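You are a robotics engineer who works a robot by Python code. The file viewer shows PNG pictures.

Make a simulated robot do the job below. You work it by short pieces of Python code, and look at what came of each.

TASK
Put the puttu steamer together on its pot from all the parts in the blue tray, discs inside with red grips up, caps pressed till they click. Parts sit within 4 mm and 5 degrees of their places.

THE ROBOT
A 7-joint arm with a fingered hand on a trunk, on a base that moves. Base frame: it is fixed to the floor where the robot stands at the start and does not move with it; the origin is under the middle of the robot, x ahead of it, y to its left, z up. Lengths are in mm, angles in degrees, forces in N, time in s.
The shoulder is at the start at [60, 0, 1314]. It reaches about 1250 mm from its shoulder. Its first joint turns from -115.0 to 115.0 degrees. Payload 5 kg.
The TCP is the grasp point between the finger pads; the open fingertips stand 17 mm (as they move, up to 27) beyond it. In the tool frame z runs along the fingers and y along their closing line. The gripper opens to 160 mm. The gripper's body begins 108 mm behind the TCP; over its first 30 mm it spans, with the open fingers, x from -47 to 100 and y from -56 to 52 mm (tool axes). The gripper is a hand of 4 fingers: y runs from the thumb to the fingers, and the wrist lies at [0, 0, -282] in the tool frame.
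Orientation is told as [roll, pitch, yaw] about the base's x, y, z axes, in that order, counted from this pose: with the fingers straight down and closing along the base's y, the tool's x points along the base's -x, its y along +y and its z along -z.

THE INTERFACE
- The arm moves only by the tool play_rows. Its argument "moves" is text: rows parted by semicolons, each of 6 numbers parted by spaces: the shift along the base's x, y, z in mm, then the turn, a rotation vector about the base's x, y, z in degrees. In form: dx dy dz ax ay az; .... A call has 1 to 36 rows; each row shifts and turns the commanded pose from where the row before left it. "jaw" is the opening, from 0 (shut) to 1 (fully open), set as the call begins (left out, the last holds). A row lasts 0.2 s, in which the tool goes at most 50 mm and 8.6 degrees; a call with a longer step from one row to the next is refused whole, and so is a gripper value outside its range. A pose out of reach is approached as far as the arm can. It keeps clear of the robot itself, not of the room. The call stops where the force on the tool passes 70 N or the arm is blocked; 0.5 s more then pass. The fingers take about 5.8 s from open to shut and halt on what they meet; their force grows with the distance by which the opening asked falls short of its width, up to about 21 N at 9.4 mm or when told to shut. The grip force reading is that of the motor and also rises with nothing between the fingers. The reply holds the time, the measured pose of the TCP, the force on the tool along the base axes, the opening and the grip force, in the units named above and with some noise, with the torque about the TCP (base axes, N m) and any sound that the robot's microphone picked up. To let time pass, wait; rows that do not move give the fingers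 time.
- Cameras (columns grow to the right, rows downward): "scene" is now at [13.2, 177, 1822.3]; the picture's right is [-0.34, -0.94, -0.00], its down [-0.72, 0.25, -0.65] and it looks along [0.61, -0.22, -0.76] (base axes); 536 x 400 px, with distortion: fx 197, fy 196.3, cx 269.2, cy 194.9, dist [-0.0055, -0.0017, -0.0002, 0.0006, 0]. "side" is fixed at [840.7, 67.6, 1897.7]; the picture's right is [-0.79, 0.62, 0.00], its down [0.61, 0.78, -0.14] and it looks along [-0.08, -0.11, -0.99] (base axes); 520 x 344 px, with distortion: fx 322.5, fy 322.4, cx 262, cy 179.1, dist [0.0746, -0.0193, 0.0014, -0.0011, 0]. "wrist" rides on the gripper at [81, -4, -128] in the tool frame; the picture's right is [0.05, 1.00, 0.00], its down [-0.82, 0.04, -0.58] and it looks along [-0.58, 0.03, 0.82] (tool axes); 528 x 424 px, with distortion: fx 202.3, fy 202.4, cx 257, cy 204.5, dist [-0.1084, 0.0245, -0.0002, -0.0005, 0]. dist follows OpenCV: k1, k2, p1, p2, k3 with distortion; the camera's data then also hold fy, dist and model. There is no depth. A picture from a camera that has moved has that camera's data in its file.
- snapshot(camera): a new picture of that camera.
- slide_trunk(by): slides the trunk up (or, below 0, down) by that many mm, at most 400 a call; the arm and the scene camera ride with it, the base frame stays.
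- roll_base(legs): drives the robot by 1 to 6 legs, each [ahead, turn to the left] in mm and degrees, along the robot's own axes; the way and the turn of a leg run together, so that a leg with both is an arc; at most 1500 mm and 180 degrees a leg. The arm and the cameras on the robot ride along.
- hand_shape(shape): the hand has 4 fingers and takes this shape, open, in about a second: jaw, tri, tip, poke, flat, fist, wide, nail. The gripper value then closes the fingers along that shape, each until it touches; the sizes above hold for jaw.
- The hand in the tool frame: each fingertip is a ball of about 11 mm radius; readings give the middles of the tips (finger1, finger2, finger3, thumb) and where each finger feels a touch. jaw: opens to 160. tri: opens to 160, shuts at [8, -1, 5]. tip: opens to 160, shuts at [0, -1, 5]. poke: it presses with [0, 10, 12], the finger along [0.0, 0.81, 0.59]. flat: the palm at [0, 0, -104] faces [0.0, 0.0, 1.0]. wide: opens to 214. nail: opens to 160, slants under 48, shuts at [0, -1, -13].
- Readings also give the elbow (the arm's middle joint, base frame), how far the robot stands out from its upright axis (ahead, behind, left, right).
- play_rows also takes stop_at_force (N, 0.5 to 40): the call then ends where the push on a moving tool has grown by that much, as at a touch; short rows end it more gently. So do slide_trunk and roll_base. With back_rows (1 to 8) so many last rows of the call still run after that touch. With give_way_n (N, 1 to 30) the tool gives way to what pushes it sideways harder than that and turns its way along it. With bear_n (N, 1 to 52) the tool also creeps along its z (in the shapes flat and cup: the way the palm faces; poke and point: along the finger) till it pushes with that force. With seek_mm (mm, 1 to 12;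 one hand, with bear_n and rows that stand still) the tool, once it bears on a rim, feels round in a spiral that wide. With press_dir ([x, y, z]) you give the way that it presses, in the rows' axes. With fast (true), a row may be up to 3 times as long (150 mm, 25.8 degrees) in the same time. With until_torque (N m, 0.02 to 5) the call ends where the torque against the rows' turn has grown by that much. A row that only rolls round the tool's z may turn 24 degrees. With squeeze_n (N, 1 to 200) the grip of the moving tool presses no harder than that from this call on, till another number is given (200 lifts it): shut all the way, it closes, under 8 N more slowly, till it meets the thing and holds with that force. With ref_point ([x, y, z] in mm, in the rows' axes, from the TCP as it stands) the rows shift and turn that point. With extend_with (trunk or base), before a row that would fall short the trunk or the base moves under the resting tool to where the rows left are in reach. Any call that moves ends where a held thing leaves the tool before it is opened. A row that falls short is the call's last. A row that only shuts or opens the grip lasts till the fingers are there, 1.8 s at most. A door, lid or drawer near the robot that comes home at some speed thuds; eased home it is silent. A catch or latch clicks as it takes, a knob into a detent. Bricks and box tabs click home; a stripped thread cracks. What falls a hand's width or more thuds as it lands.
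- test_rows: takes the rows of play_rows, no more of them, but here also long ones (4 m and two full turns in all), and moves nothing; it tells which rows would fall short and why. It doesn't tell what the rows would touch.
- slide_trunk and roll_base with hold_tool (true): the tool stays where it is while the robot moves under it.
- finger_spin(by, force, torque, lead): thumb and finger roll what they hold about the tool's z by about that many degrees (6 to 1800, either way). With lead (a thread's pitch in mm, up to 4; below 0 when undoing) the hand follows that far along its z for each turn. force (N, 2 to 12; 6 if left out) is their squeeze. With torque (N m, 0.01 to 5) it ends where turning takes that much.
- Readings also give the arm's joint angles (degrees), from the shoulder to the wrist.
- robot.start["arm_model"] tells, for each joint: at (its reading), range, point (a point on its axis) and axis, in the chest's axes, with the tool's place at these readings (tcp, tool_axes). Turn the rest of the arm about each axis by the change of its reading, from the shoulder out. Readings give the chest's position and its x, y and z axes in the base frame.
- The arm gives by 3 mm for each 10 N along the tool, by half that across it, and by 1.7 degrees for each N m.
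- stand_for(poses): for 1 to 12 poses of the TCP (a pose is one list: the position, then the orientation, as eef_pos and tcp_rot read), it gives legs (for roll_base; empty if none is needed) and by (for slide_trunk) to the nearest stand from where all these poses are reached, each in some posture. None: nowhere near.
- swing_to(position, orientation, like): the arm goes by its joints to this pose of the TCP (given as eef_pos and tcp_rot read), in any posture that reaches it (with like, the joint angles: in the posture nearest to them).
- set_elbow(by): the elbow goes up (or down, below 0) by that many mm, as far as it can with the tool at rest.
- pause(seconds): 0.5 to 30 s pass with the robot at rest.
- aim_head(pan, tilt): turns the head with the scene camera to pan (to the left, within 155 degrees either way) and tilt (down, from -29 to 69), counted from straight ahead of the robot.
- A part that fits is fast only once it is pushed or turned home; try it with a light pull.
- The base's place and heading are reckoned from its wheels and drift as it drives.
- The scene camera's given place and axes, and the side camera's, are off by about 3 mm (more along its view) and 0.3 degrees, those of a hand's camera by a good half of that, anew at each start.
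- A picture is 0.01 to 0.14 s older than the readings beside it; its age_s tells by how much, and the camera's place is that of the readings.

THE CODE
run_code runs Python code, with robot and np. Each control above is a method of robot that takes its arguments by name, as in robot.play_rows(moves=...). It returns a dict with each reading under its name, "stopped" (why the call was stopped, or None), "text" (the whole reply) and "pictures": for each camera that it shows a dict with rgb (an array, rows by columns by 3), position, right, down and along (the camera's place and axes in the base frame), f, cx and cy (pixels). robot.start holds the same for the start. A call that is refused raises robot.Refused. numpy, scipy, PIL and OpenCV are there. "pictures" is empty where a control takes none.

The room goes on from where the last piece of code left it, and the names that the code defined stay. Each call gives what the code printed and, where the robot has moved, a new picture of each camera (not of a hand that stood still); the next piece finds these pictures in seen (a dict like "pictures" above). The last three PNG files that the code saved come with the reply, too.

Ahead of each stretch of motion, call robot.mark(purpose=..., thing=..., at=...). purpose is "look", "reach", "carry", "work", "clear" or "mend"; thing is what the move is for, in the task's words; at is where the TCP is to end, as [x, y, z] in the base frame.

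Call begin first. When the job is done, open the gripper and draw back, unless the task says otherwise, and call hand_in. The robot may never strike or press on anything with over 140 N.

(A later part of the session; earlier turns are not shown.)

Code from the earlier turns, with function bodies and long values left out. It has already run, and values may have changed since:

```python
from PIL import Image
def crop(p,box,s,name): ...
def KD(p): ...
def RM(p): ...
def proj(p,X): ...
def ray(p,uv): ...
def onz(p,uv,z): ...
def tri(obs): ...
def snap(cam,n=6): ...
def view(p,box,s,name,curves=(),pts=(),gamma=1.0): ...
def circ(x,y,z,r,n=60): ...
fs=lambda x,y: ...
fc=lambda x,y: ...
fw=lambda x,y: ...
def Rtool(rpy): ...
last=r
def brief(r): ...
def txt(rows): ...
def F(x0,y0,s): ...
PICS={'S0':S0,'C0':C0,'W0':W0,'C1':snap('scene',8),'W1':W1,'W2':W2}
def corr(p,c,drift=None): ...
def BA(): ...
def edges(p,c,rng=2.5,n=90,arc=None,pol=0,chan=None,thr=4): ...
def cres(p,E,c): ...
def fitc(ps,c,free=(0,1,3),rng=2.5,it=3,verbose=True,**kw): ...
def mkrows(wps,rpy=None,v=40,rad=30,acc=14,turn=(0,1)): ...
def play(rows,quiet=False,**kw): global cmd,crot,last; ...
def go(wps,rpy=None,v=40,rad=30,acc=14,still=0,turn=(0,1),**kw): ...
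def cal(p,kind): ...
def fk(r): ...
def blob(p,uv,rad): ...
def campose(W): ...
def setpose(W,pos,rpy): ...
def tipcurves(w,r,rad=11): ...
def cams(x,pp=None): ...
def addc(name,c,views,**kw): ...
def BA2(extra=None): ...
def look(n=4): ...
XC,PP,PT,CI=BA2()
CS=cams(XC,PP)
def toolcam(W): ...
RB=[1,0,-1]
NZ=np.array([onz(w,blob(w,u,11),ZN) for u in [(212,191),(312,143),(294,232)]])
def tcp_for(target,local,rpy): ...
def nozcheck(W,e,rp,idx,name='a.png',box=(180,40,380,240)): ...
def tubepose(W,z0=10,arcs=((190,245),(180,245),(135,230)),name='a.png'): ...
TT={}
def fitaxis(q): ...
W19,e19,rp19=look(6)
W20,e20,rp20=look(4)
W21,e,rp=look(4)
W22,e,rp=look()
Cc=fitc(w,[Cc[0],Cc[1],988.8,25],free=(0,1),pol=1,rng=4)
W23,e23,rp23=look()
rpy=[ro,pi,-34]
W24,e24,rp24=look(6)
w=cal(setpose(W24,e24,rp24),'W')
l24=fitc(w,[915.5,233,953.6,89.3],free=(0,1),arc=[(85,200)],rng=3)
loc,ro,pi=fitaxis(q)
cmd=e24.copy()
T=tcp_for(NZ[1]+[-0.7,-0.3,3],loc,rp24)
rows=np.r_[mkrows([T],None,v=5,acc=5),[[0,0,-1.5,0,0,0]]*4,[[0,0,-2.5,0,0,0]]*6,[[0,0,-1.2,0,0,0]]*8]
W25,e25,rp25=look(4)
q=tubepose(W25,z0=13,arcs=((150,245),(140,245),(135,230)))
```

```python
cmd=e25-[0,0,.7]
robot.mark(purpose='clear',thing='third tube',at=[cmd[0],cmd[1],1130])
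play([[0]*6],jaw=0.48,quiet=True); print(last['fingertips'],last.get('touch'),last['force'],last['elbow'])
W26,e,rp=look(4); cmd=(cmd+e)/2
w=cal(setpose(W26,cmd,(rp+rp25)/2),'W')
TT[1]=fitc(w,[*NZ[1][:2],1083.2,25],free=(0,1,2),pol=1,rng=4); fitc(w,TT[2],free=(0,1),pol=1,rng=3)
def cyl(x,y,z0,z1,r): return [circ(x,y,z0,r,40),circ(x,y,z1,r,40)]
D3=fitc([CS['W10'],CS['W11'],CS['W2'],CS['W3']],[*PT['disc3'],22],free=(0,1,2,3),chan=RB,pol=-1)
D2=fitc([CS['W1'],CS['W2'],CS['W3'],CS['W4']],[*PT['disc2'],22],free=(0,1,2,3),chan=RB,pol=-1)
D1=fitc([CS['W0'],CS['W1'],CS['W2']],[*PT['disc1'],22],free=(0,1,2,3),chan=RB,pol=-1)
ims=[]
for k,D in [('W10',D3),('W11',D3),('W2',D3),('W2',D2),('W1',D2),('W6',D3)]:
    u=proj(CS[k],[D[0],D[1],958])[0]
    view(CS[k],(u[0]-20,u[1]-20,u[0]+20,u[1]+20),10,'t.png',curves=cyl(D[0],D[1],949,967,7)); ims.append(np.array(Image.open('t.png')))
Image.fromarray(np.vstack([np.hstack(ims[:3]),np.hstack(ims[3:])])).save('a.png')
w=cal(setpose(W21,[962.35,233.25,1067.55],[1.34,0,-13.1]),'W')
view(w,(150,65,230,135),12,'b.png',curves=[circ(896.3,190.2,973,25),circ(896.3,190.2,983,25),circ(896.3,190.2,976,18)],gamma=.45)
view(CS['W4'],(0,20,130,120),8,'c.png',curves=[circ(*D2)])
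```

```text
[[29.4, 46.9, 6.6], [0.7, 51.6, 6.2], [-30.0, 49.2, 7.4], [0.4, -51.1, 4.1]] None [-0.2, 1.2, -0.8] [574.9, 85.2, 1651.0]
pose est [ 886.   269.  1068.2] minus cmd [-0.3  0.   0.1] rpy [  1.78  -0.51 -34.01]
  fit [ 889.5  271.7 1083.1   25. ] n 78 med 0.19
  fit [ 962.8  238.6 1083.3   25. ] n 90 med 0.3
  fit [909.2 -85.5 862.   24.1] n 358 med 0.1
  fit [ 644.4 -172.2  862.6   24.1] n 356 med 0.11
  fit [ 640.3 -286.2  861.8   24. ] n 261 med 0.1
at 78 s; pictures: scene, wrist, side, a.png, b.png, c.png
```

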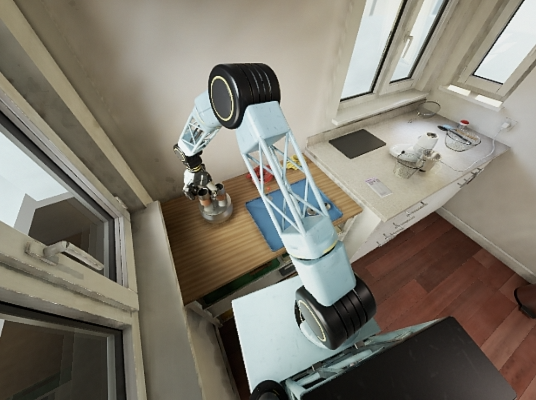

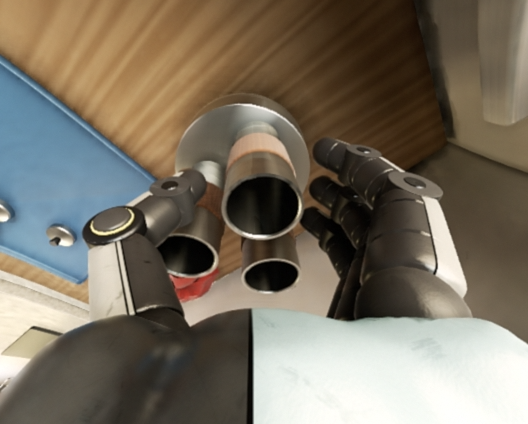

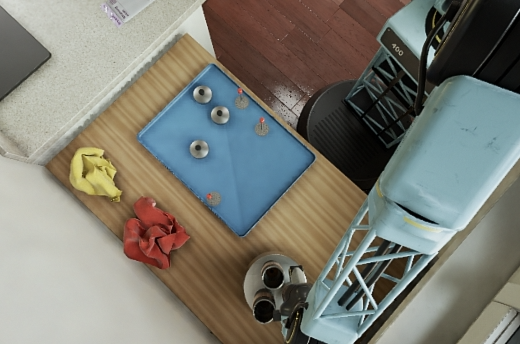

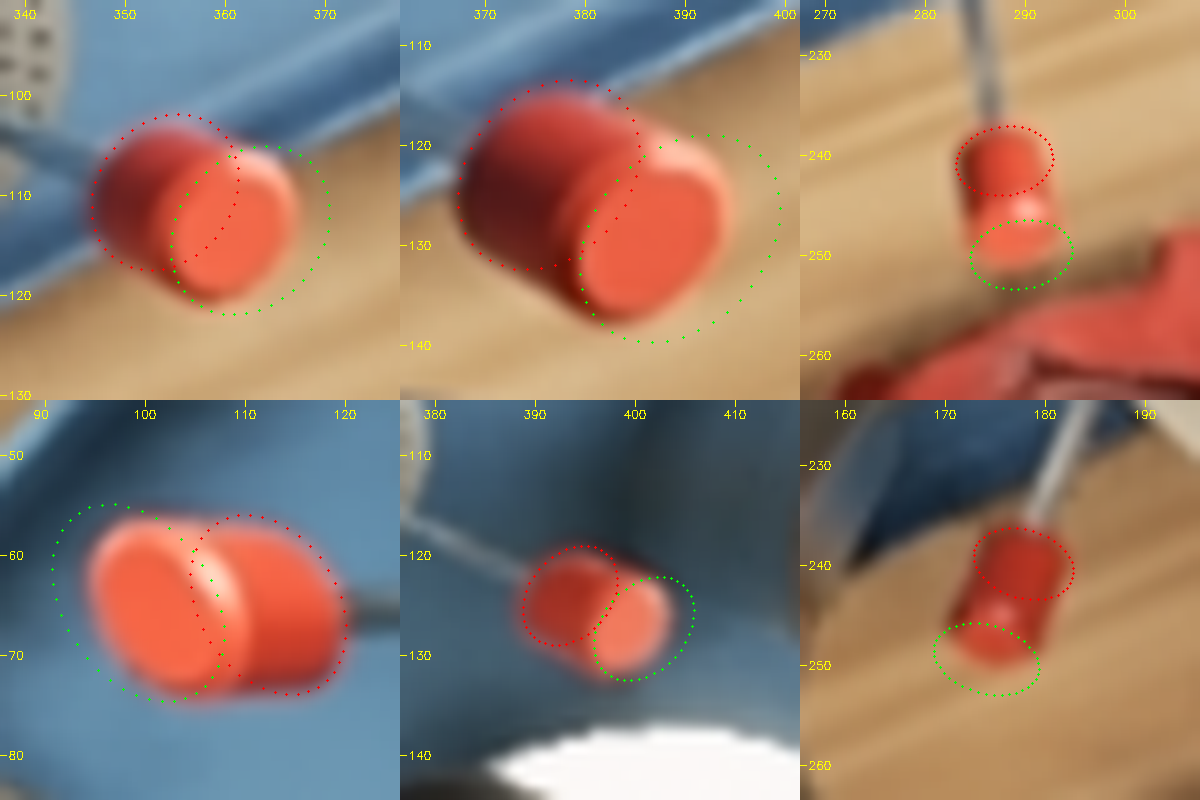

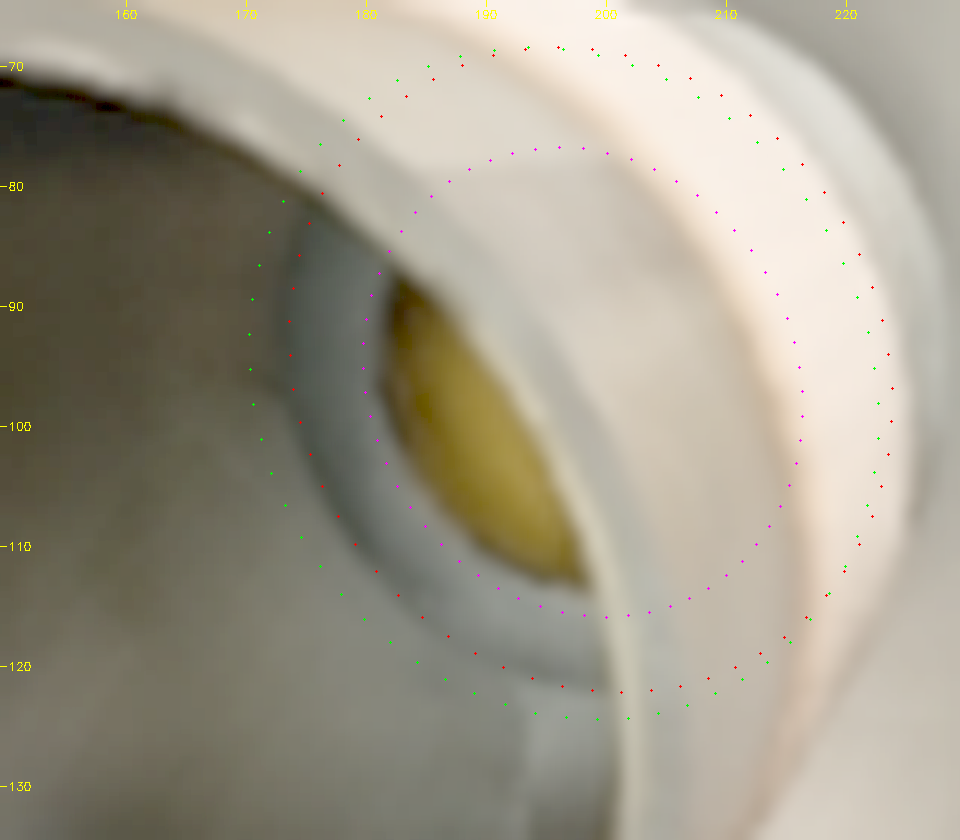

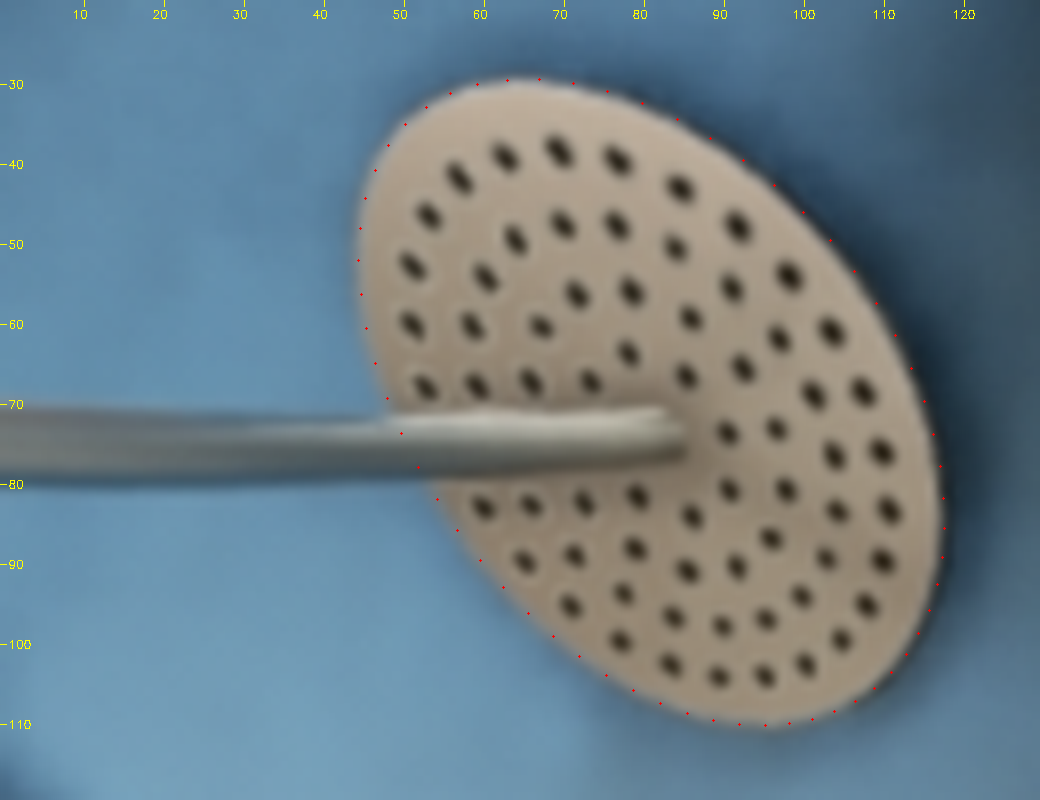

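```python
CS=cams(XC,PP)
K3=fitc([CS['W10'],CS['W11'],CS['W17'],CS['W2']],[*PT['knob3'][:2],872,30],free=(0,1,2,3),chan=RB,pol=-1)
K1=fitc([CS['W1'],CS['W17'],CS['W2']],[*PT['knob1'][:2],872,30],free=(0,1,2,3),chan=RB,pol=-1)
K2=fitc([CS['W1'],CS['W0'],CS['W2']],[*PT['knob2'][:2],872,30],free=(0,1,2,3),chan=RB,pol=-1)
ims=[]
for k,D in [('W3',K2),('W4',K2),('W3',K3),('W11',K3),('W3',K1),('W10',K1)]:
    u=proj(CS[k],[D[0],D[1],875])[0]
    view(CS[k],(int(u[0])-37,int(u[1])-37,int(u[0])+37,int(u[1])+37),7,'t.png',curves=cyl(D[0],D[1],878,891,8)+cyl(D[0],D[1],859,872,31),gamma=.7); ims.append(np.array(Image.open('t.png')))
Image.fromarray(np.vstack([np.hstack(ims[:3]),np.hstack(ims[3:])])).save('a.png')
```

```text
fit [ 848.1 -242.   873.8   30.2] n 338 med 0.21
  fit [ 727.8 -384.7  871.3   30.6] n 241 med 0.29
  fit [ 724.8 -293.   871.4   30.8] n 249 med 0.2
at 78 s; pictures: t.png, a.png
```

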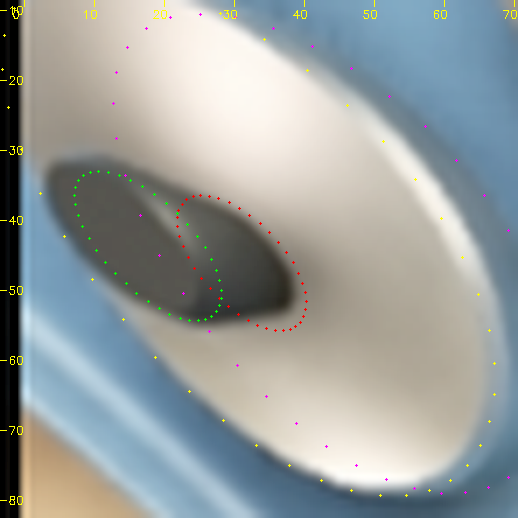

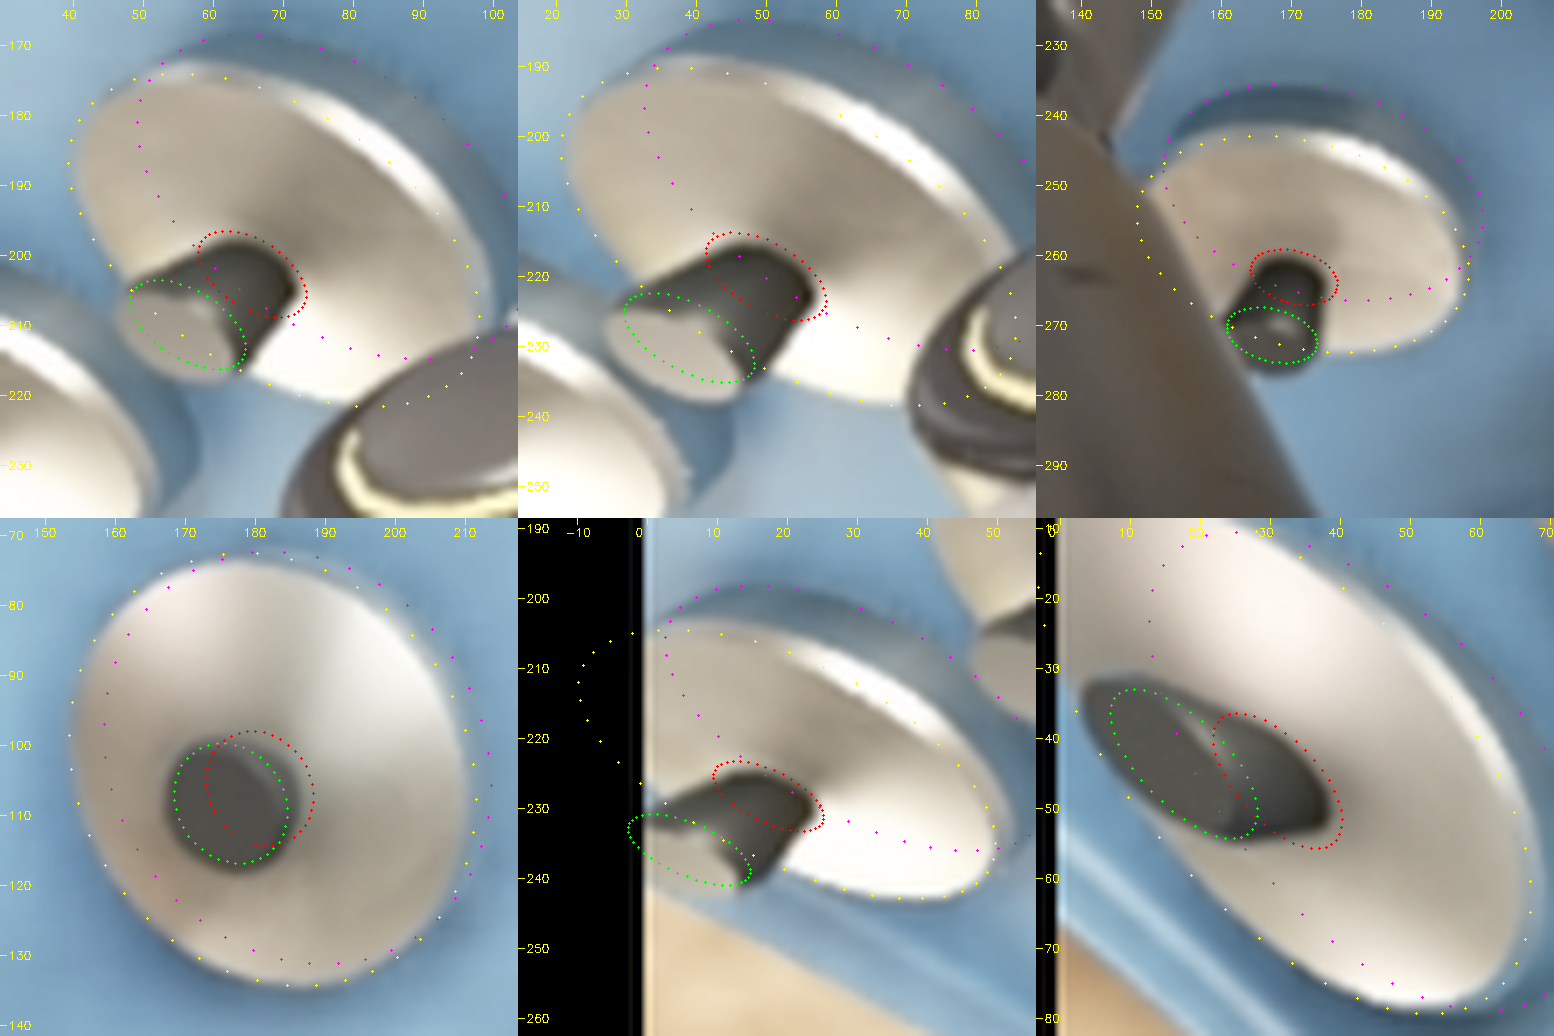

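```python
robot.mark(purpose='clear',thing='third tube',at=[cmd[0],cmd[1],1135])
go([[cmd[0],cmd[1],1135]],v=30,acc=12,quiet=True)
T=tcp_for([D3[0],D3[1],964.5],[-1,-0.5,0],[0,0,-28])
robot.mark(purpose='reach',thing='first disc, by its red grip',at=list(T))
r=robot.hand_shape(shape='tip'); last=r; brief(r)
go([[T[0],T[1]+20,1075],[T[0],T[1],1030],[T[0],T[1],995]],rpy=[0,0,-28],v=30,acc=10,rad=40,jaw=0.24)
W27,e,rp=look(); cmd=(e+cmd)/2
PICS['W27']=setpose(W27,cmd,(rp+[0,0,-28])/2); w=cal(PICS['W27'],'W')
d=fitc(w,[D3[0],D3[1],862,24.05],free=(0,1),chan=RB,pol=-1,rng=3)
view(w,(170,90,370,260),6,'a.png',curves=[circ(*d)]+cyl(d[0],d[1],949,962.5,7),gamma=.8)
S27=snap('side',6); s=cal(S27,'S')
for i in range(3): fitc(s,TT[i],free=(0,1),pol=1)
view(s,(230,240,325,335),8,'b.png',curves=[circ(*TT[i]) for i in range(3)])
```

```text
time: 80.0
eef_pos: [884.9, 268.4, 1132.5]
tcp_rot: [1.8, -0.6, -34.1]
force: [0.7, 1.2, -0.9]
torque: [0.02, -0.02, 0.0]
width: 158.7
finger_force: 0.0
fingertips: [[29.6, 116.9, -9.0], [0.3, 88.9, 5.9], [-29.6, 119.6, -11.1], [-0.4, -87.6, 6.4]]
joint angles: [-10.3, 38.4, 15.8, 93.4, -12.3, 48.1, -25.2]
time: 83.9
eef_pos: [910.8, -86.8, 995.2]
tcp_rot: [-0.1, -0.3, -28.2]
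force: [0.6, 0.8, -1.5]
torque: [-0.06, 0.03, 0.02]
width: 38.5
finger_force: 0.1
fingertips: [[30.1, 123.0, -12.5], [-0.7, 29.9, 6.5], [-30.6, 123.5, -12.4], [-0.4, -32.1, 3.9]]
joint angles: [16.7, 48.0, 13.3, 96.5, -16.6, 37.3, -56.2]
joints allow a turn about the tool's z of: [290.0, -150.0]
cmd [910.3 -85.5 995. ] [  0.   0. -28.] stopped: None 

pose est [911.3 -87.  994.2] minus cmd [ 1.  -1.5 -0.8] rpy [ -0.1   -0.19 -28.11]
  fit [908.8 -83.5 862.   24. ] n 90 med 0.09
  fit [ 896.8  191.2 1083.4   25. ] n 90 med 0.19
  fit [ 889.2  270.9 1083.1   25. ] n 90 med 0.11
  fit [ 961.7  238.2 1083.3   25. ] n 90 med 0.2
at 84 s; pictures: scene, wrist, side, a.png, b.png
```

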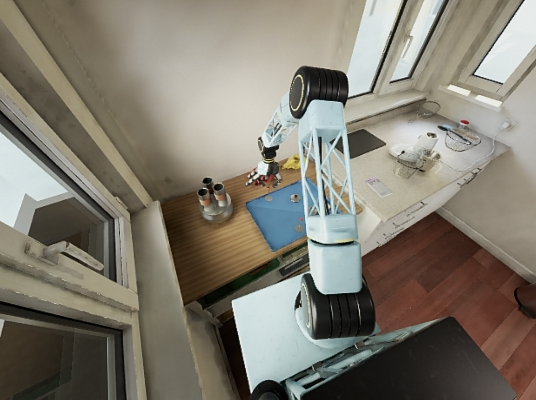

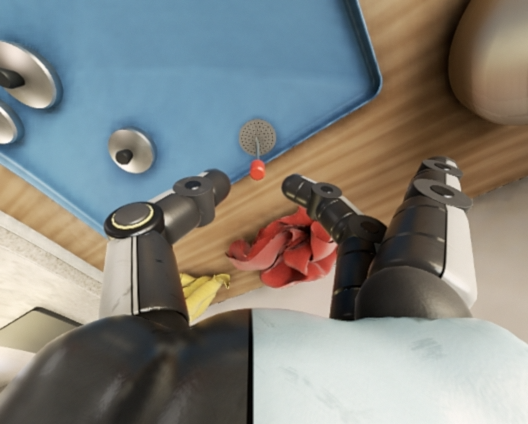

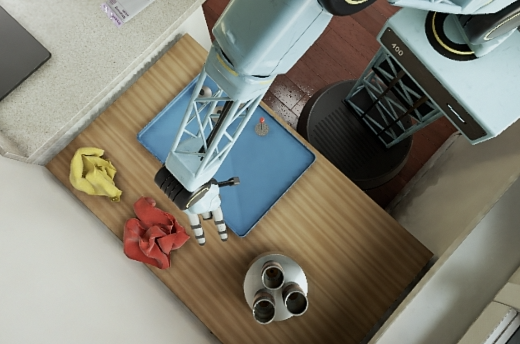

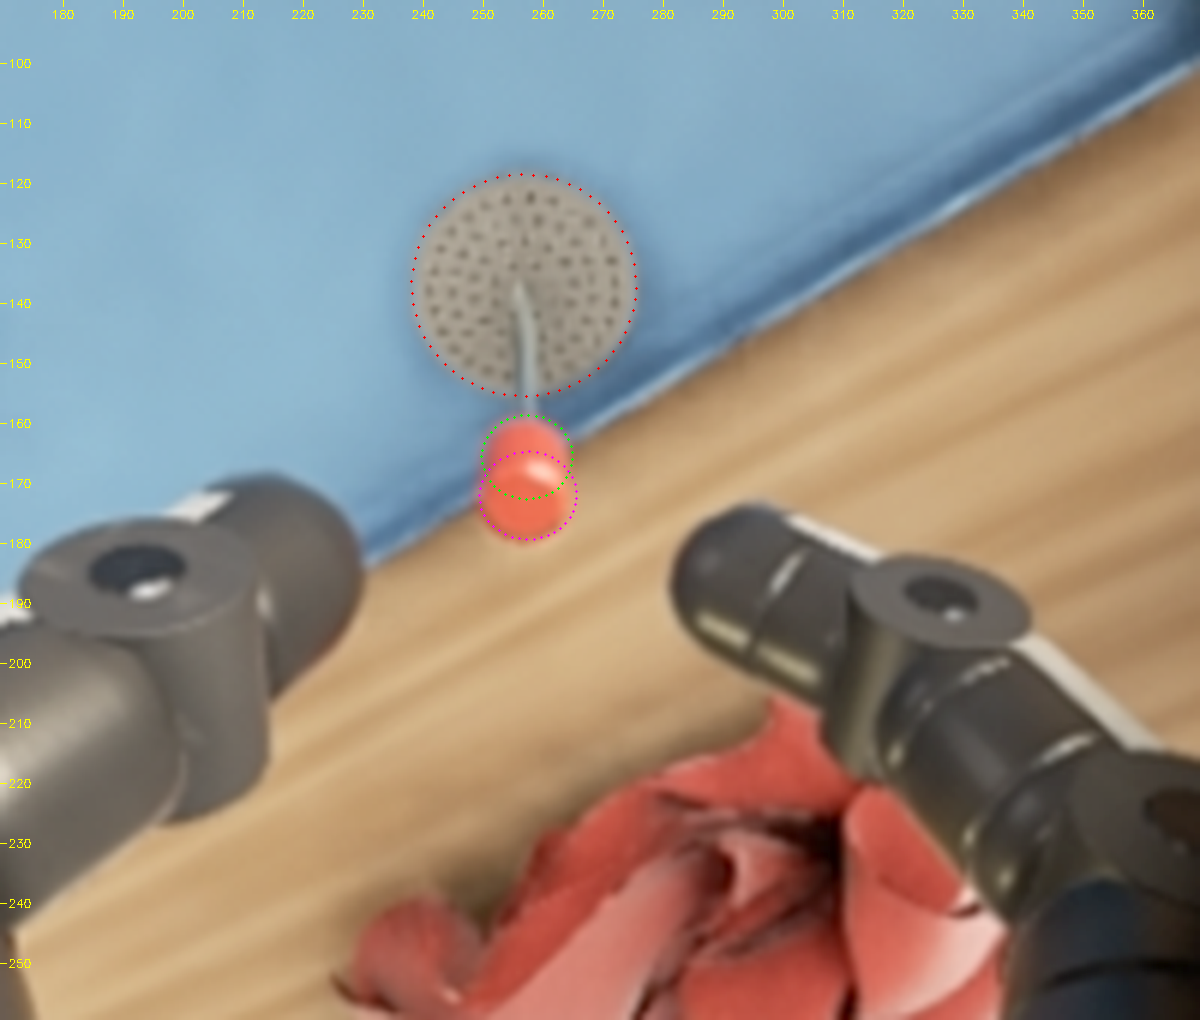

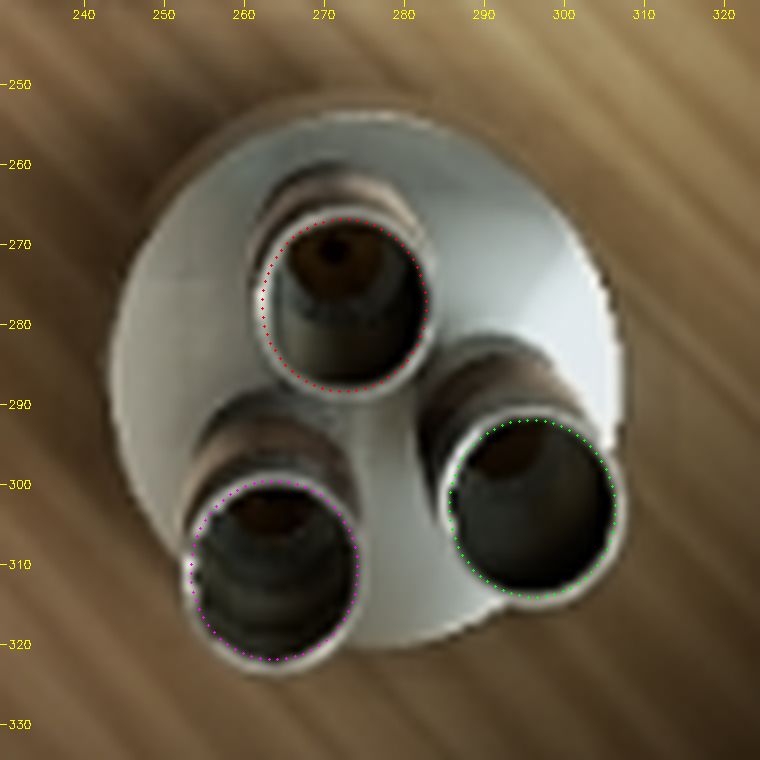

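```python
t=toolcam(W27)
for u,rr in [((293.7,186.3),12.6),((213.7,185),16.3)]:
    dd=ray(t,u); k=-t['position'][0]/dd[0]; print((t['position']+k*dd).round(1),'radius',(rr/202.3*k).round(1))
T=tcp_for([909.0,-84.3,964.5],[-1,-0.6,0],[0,0,-28])
robot.mark(purpose='reach',thing='first disc, by its red grip',at=list(T))
go([T],v=15,acc=7,jaw=0.18)
W28,e,rp=look(); cmd=(e+cmd)/2
RG=[1,-1,0]
def discpose(W,zd=-102.5,name='a.png',xy=(0,0),gz=None):
    t=toolcam(W)
    d=fitc(t,[xy[0],xy[1],zd,24.05],free=(0,1),rng=4,chan=RB,pol=-1); d2=fitc(t,d,free=(0,1,2),rng=1.5,chan=RB,pol=-1)
    g=fitc(t,[d[0],d[1],zd+100,7],free=(0,1),rng=3,chan=RG,pol=-1,arc=[(-85,85)])
    g2=fitc(t,[d[0],d[1],zd+87,7],free=(0,1),rng=3,chan=RG,pol=-1,arc=[(110,250)])
    view(t,(200,100,320,230),8,name,curves=[circ(*d),circ(*g),circ(*g2)],gamma=.8)
    return d,g
discpose(W28);
```

```text
[  0.   31.1 -15.7] radius 10.4
[  0.  -33.4 -12.7] radius 13.2
time: 85.2
eef_pos: [911.0, -85.4, 965.0]
tcp_rot: [-0.1, -0.3, -28.2]
force: [-0.2, 0.0, 0.6]
torque: [0.01, -0.03, 0.03]
width: 29.9
finger_force: 0.1
fingertips: [[29.4, 121.1, -10.7], [-0.2, 24.6, 5.5], [-30.2, 122.4, -13.1], [0.0, -27.7, 4.0]]
joint angles: [15.9, 50.4, 12.5, 96.2, -17.2, 35.1, -55.5]
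joints allow a turn about the tool's z of: [290.0, -150.0]
cmd [910.2 -84.2 964.5] [  0.   0. -28.] stopped: None 

pose est [911.2 -84.6 965.7] minus cmd [ 1.  -0.4  1.2] rpy [ -0.11  -0.28 -28.14]
  fit [  -1.3   -1.  -102.5   24. ] n 90 med 0.1
  fit [  -1.1   -1.1 -103.3   24. ] n 90 med 0.1
  fit [-1.2 -1.8 -2.5  7. ] n 34 med 0.11
  fit [ -0.9  -1.4 -15.5   7. ] n 35 med 0.1
at 85 s; pictures: scene, wrist, side, a.png
```

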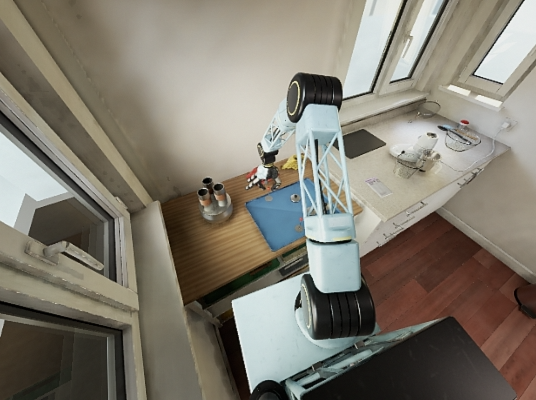

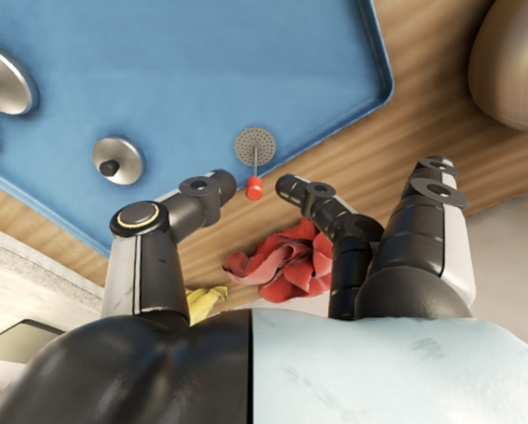

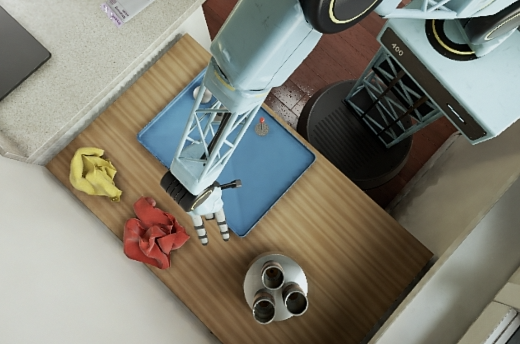

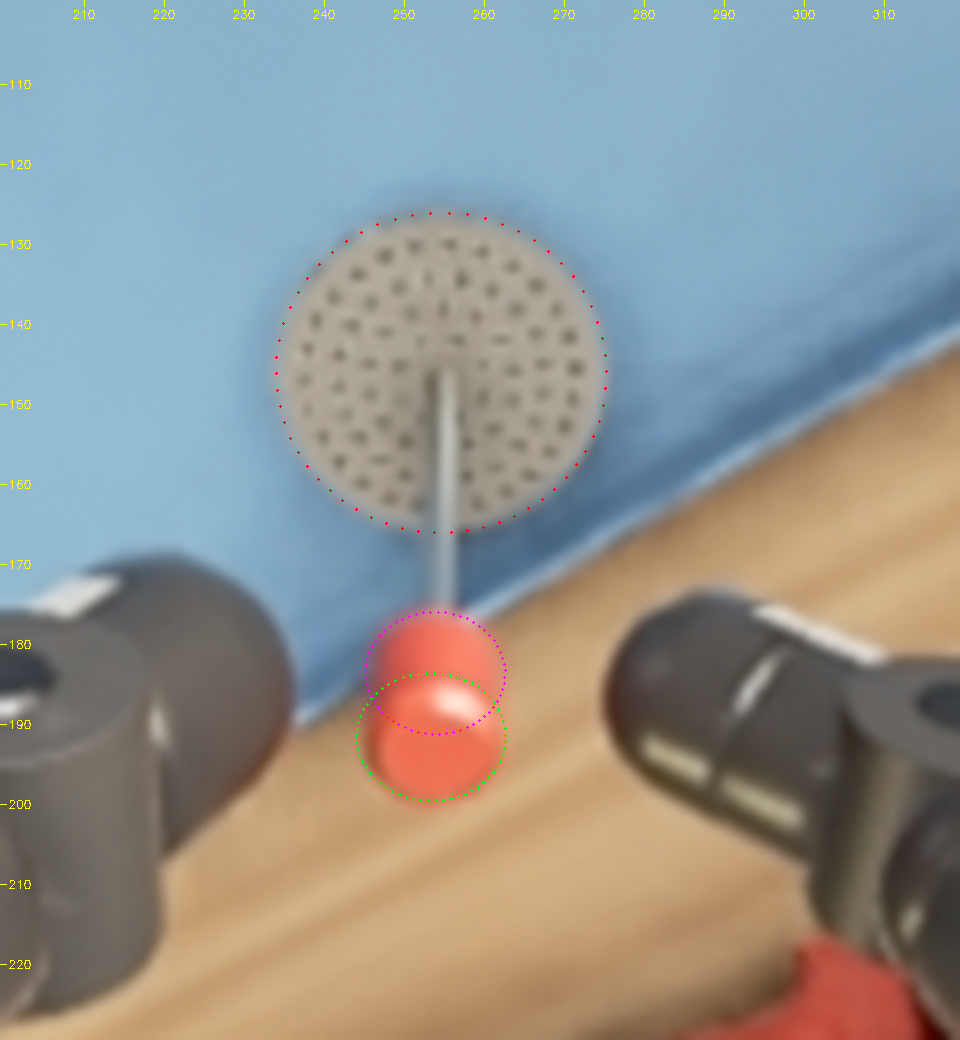

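```python
play([[0,0,2.2,0,0,0],[0]*6,[0]*6,[0]*6],jaw=0.0,squeeze_n=10)
W29,e29,rp29=look()
d,g=discpose(W29,zd=-105.3)
```

```text
time: 86.5
eef_pos: [910.9, -85.4, 968.0]
tcp_rot: [-0.1, -0.3, -28.2]
force: [0.0, -0.1, -0.3]
mean force: [0.11, -0.04, 0.44]
torque: [0.01, 0.01, 0.02]
width: 8.5
finger_force: 9.7
fingertips: [[29.4, 120.5, -10.8], [-0.1, 13.5, 7.1], [-30.2, 121.2, -11.0], [-0.4, -20.5, 4.1]]
touch: [-, [-1.7, 5.5, 7.1], -, [-1.4, -7.6, 3.9]]
joint angles: [16.1, 50.2, 12.6, 96.3, -17.2, 35.2, -55.6]
joints allow a turn about the tool's z of: [290.0, -150.0]
cmd [910.7 -84.4 967.3] [  0.   0. -28.] stopped: None 

pose est [911.1 -85.3 967.9] minus cmd [ 0.4 -0.8  0.6] rpy [ -0.07  -0.28 -28.05]
  fit [  -1.3   -0.4 -105.3   24. ] n 90 med 0.1
  fit [  -1.2   -0.4 -105.5   24. ] n 90 med 0.1
  fit [-1.  -0.4 -5.3  7. ] n 43 med 0.3
  fit [ -0.7  -0.8 -18.3   7. ] n 35 med 0.11
at 86 s; pictures: scene, wrist, side, a.png
```

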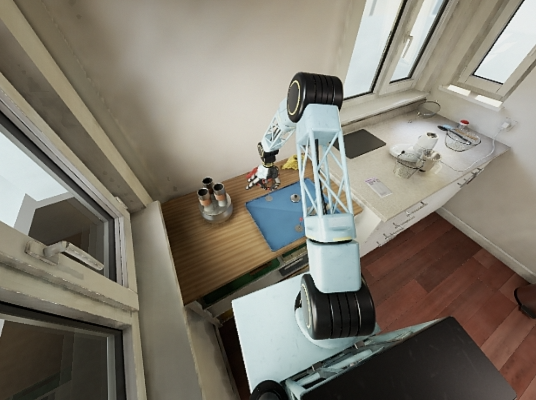

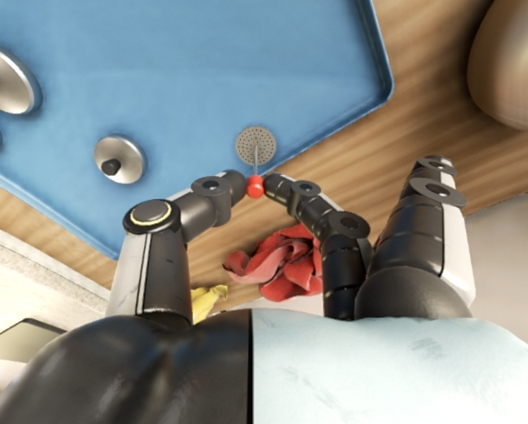

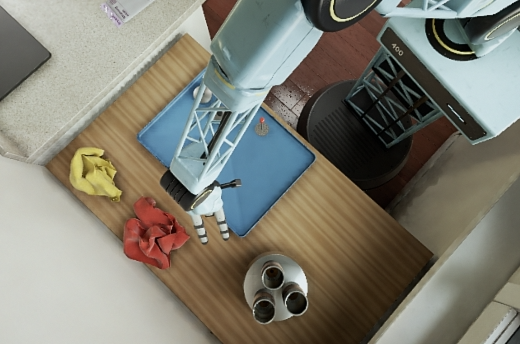

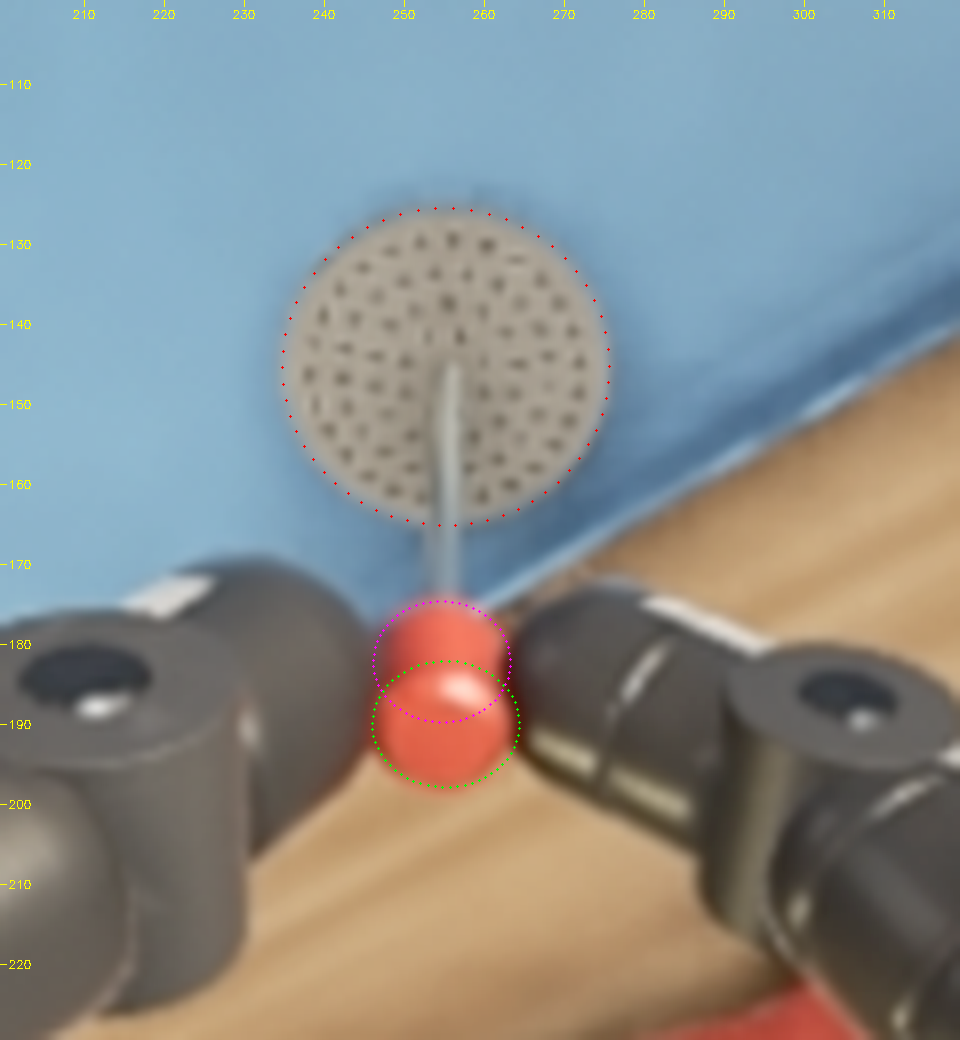

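```python
cmd=(cmd+e29)/2
TU={0:np.array([896.8,190.9,1083.3]),1:np.array([889.2,271.0,1083.3]),2:np.array([961.7,238.0,1083.3])}
loc=np.array([d[0],d[1],-105.5])
T=tcp_for(TU[2]+[0,0,16],loc,[-.07,-.28,-28]); print(T)
robot.mark(purpose='carry',thing='first disc',at=[T[0],T[1],1102])
go([[cmd[0],cmd[1],1060],[930,70,1222],[T[0],T[1],1222],T],v=40,acc=8,rad=60)
W30,e30,rp30=look(6)
w=cal(setpose(W30,e30,rp30),'W')
view(w,(150,20,330,210),6,'b.png',curves=[circ(*TU[i],25) for i in range(3)],gamma=.8)
view(w,(200,100,320,230),8,'a.png',gamma=.8)
```

```text
[ 962.61926001  238.06230244 1204.80456766]
time: 90.2
eef_pos: [962.1, 238.4, 1205.1]
tcp_rot: [-0.2, -0.3, -28.2]
force: [-0.1, 0.0, -0.6]
torque: [0.0, 0.01, 0.0]
width: 9.6
finger_force: 10.0
fingertips: [[30.3, 103.1, 2.0], [-0.5, 13.7, 6.7], [-29.6, 101.8, 2.4], [0.7, -17.8, 4.4]]
touch: [-, [-1.6, 5.2, 6.0], -, [-0.8, -8.7, 4.0]]
joint angles: [-6.8, 41.8, 17.8, 77.2, -13.5, 63.0, -35.3]
joints allow a turn about the tool's z of: [250.0, -160.0]
cmd [ 962.6  238.1 1204.8] [  0.   0. -28.] stopped: None 

pose est [ 962.4  238.4 1205.1] minus cmd [-0.2  0.3  0.3] rpy [ -0.26  -0.25 -28.1 ]
at 90 s; pictures: scene, wrist, side, b.png, a.png
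```

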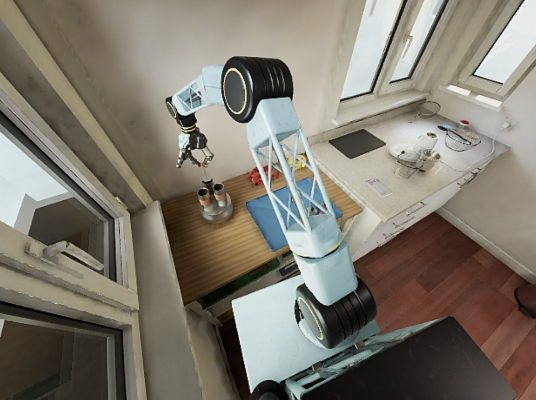

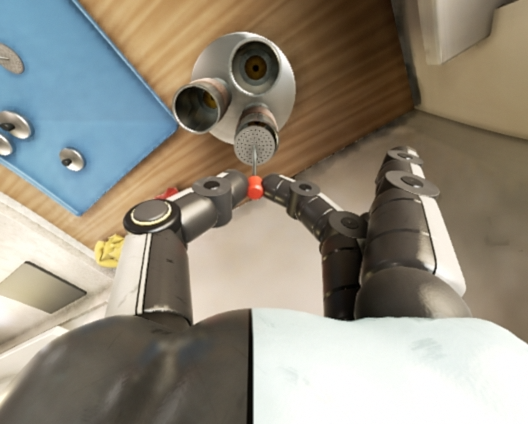

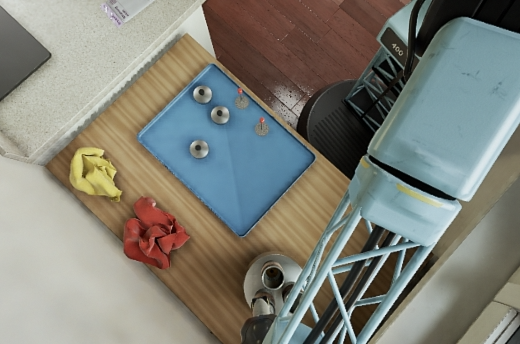

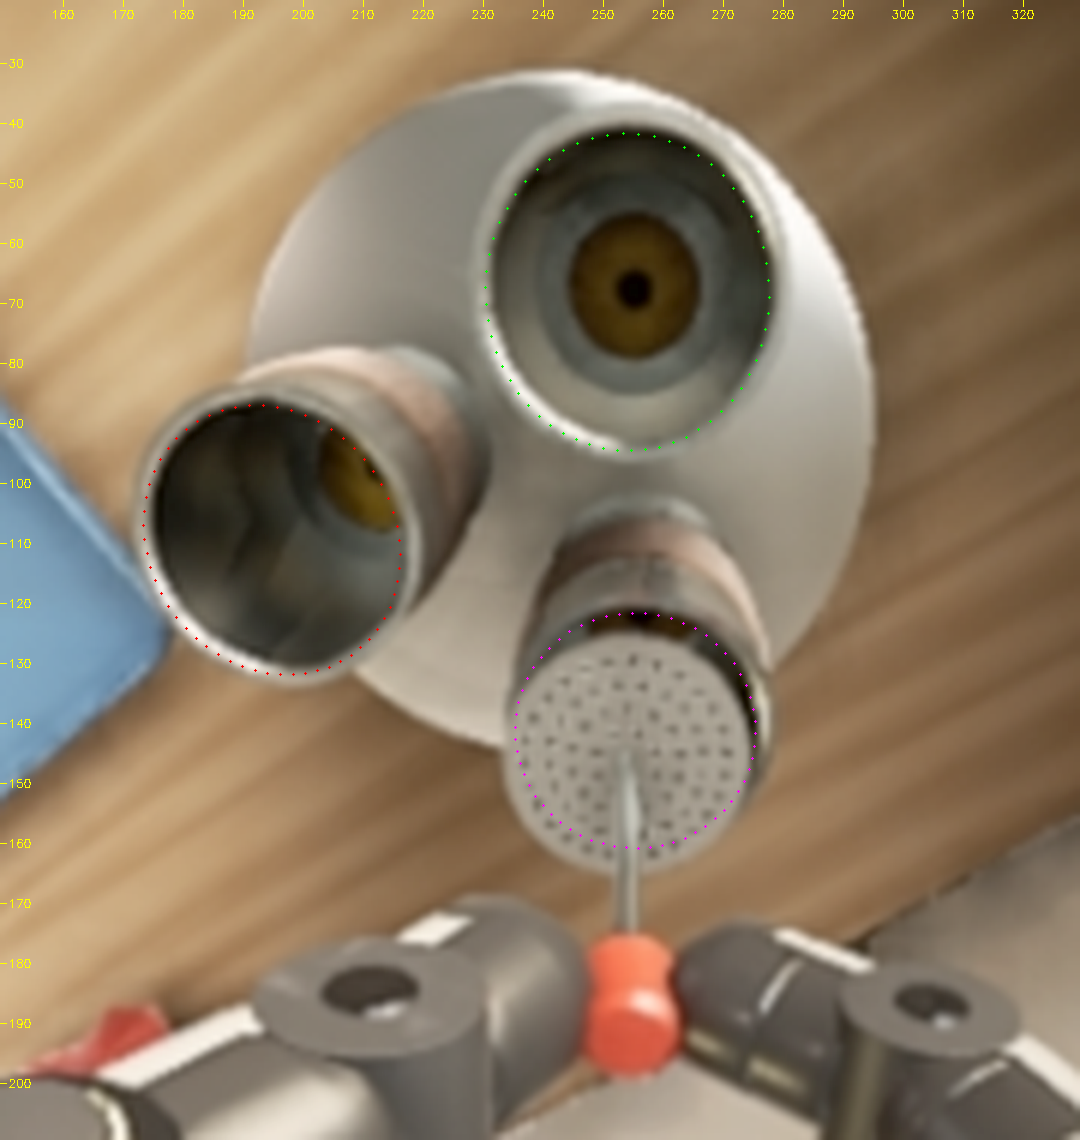

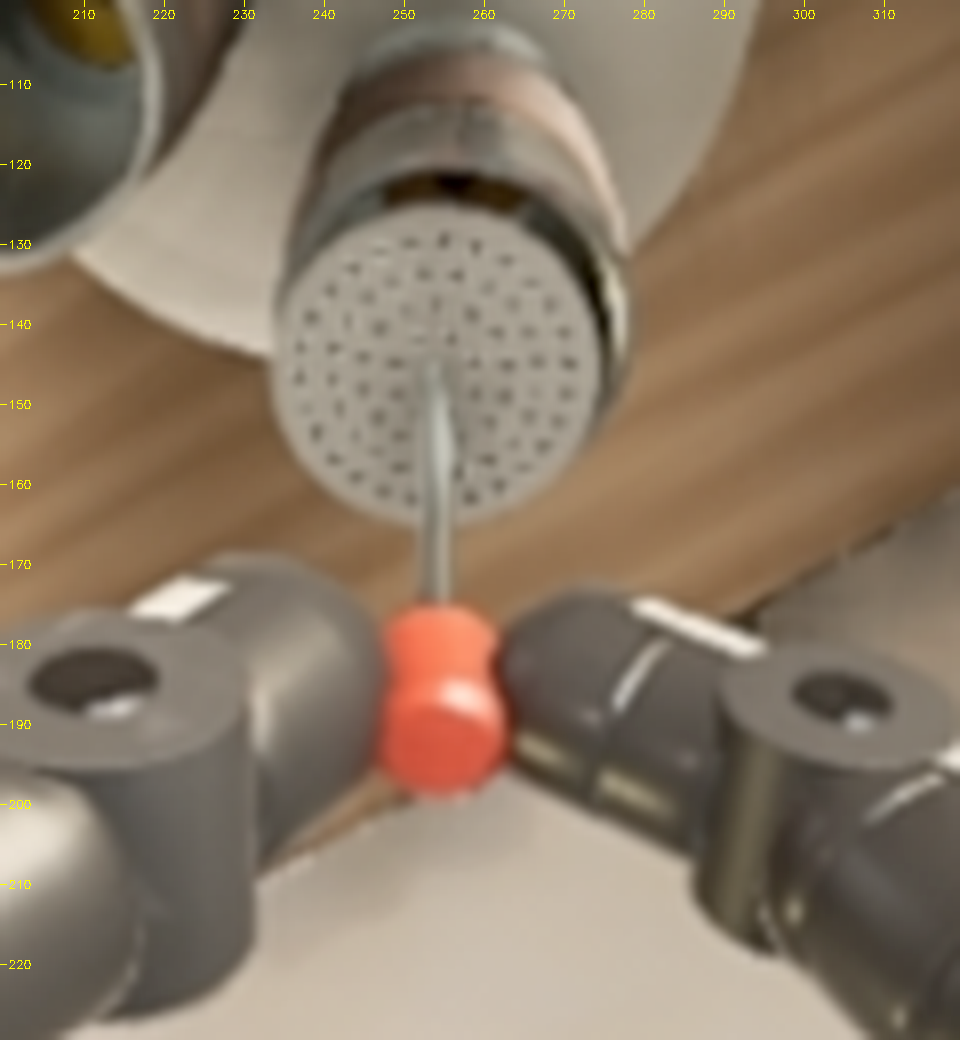

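```python
def discalign(W,e,rp,i,zd,others,arc):
    w=cal(setpose(W,e,rp),'W')
    print('disc'); d=fitc(w,[TU[i][0],TU[i][1],e[2]+zd,24.05],free=(0,1),rng=3,pol=-1); d=fitc(w,d,free=(0,1),rng=1.2); fitc(w,d,free=(0,1,2),rng=1.2)
    print('grip'); g=fitc(w,[d[0],d[1],e[2]+zd+100,7],free=(0,1),rng=3,chan=RG,pol=-1,arc=[(-110,55)])
    offs=[]
    for j in others:
        c=fitc(w,[*TU[j],25],free=(0,1,3),pol=1,rng=2); offs.append(c[:2]-TU[j][:2])
    c=fitc(w,[*TU[i],24.7],free=(0,1),pol=1,rng=1.8,arc=arc); offs.append(c[:2]-TU[i][:2])
    print('tube offsets',np.round(offs,2),'disc offset',(d[:2]-TU[i][:2]).round(2),'grip offset',(g[:2]-TU[i][:2]).round(2))
    view(w,(200,100,320,230),8,'a.png',curves=[circ(*d),circ(*c),circ(*g)],gamma=.8)
    return d,g,np.array(offs)
d,g,offs=discalign(W30,e30,rp30,2,-105.5,[0,1],[(60,190)])
```

```text
disc
  fit [ 960.7  236.6 1099.6   24. ] n 85 med 0.2
  fit [ 960.7  236.6 1099.6   24. ] n 87 med 0.21
  fit [ 959.8  236.9 1102.1   24. ] n 87 med 0.1
grip
  fit [ 961.9  237.4 1199.6    7. ] n 38 med 0.17
  fit [ 896.3  192.6 1083.3   24.7] n 90 med 0.2
  fit [ 888.2  272.4 1083.3   24.9] n 90 med 0.2
  fit [ 960.4  239.2 1083.3   24.7] n 33 med 0.19
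tube offsets [[-0.52  1.71]
 [-1.01  1.37]
 [-1.28  1.25]] disc offset [-1.02 -1.4 ] grip offset [ 0.17 -0.56]
at 90 s; pictures: a.png
```

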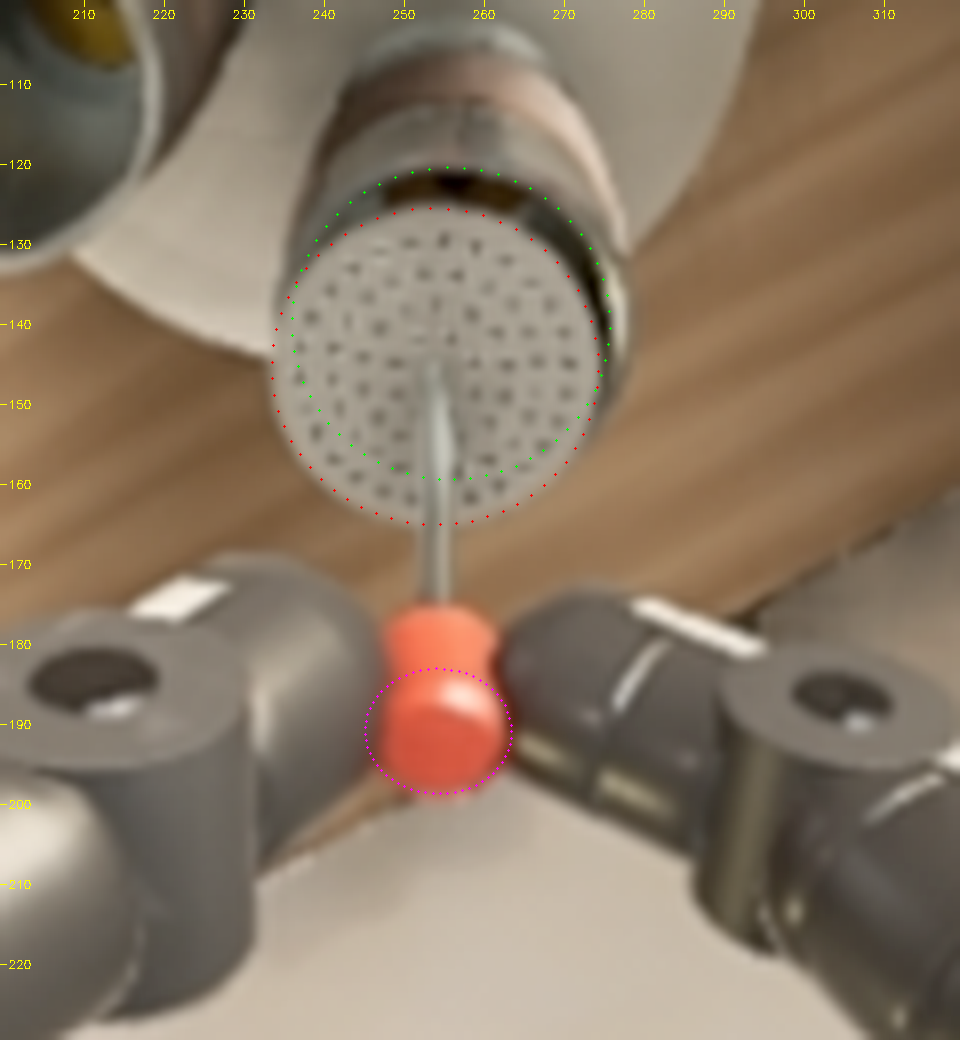

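```python
cmd=e30.copy()
dxy=offs.mean(0)-(d[:2]-TU[2][:2]); print(dxy)
rows=[[dxy[0]/2,dxy[1]/2,-3,0,0,0]]*2+[[0,0,-2,0,0,0]]*7+[[0,0,-3,0,0,0]]*3
play(rows,stop_at_force=2.0)
W31,e31,rp31=look(6)
view(W31,(200,100,320,230),8,'a.png',gamma=.7)
```

```text
[0.08725369 2.84695238]
time: 93.1
eef_pos: [961.9, 242.3, 1176.7]
tcp_rot: [-0.1, -0.3, -28.2]
force: [0.7, 0.7, -1.0]
torque: [0.06, 0.0, 0.03]
width: 9.9
finger_force: 9.4
fingertips: [[30.3, 103.1, 2.0], [-0.5, 13.7, 6.7], [-29.6, 103.2, 1.5], [-0.4, -16.7, 2.9]]
touch: [-, [-0.9, 4.1, 5.9], -, [-0.3, -7.2, 4.0]]
joint angles: [-7.1, 43.3, 17.4, 78.4, -13.9, 60.4, -34.8]
joints allow a turn about the tool's z of: [250.0, -160.0]
cmd [ 962.5  241.2 1176.1] [  0.   0. -28.] stopped: None 

pose est [ 962.2  241.4 1176.2] minus cmd [-0.4  0.2  0.1] rpy [ -0.14  -0.2  -28.15]
at 93 s; pictures: scene, wrist, side, a.png
```

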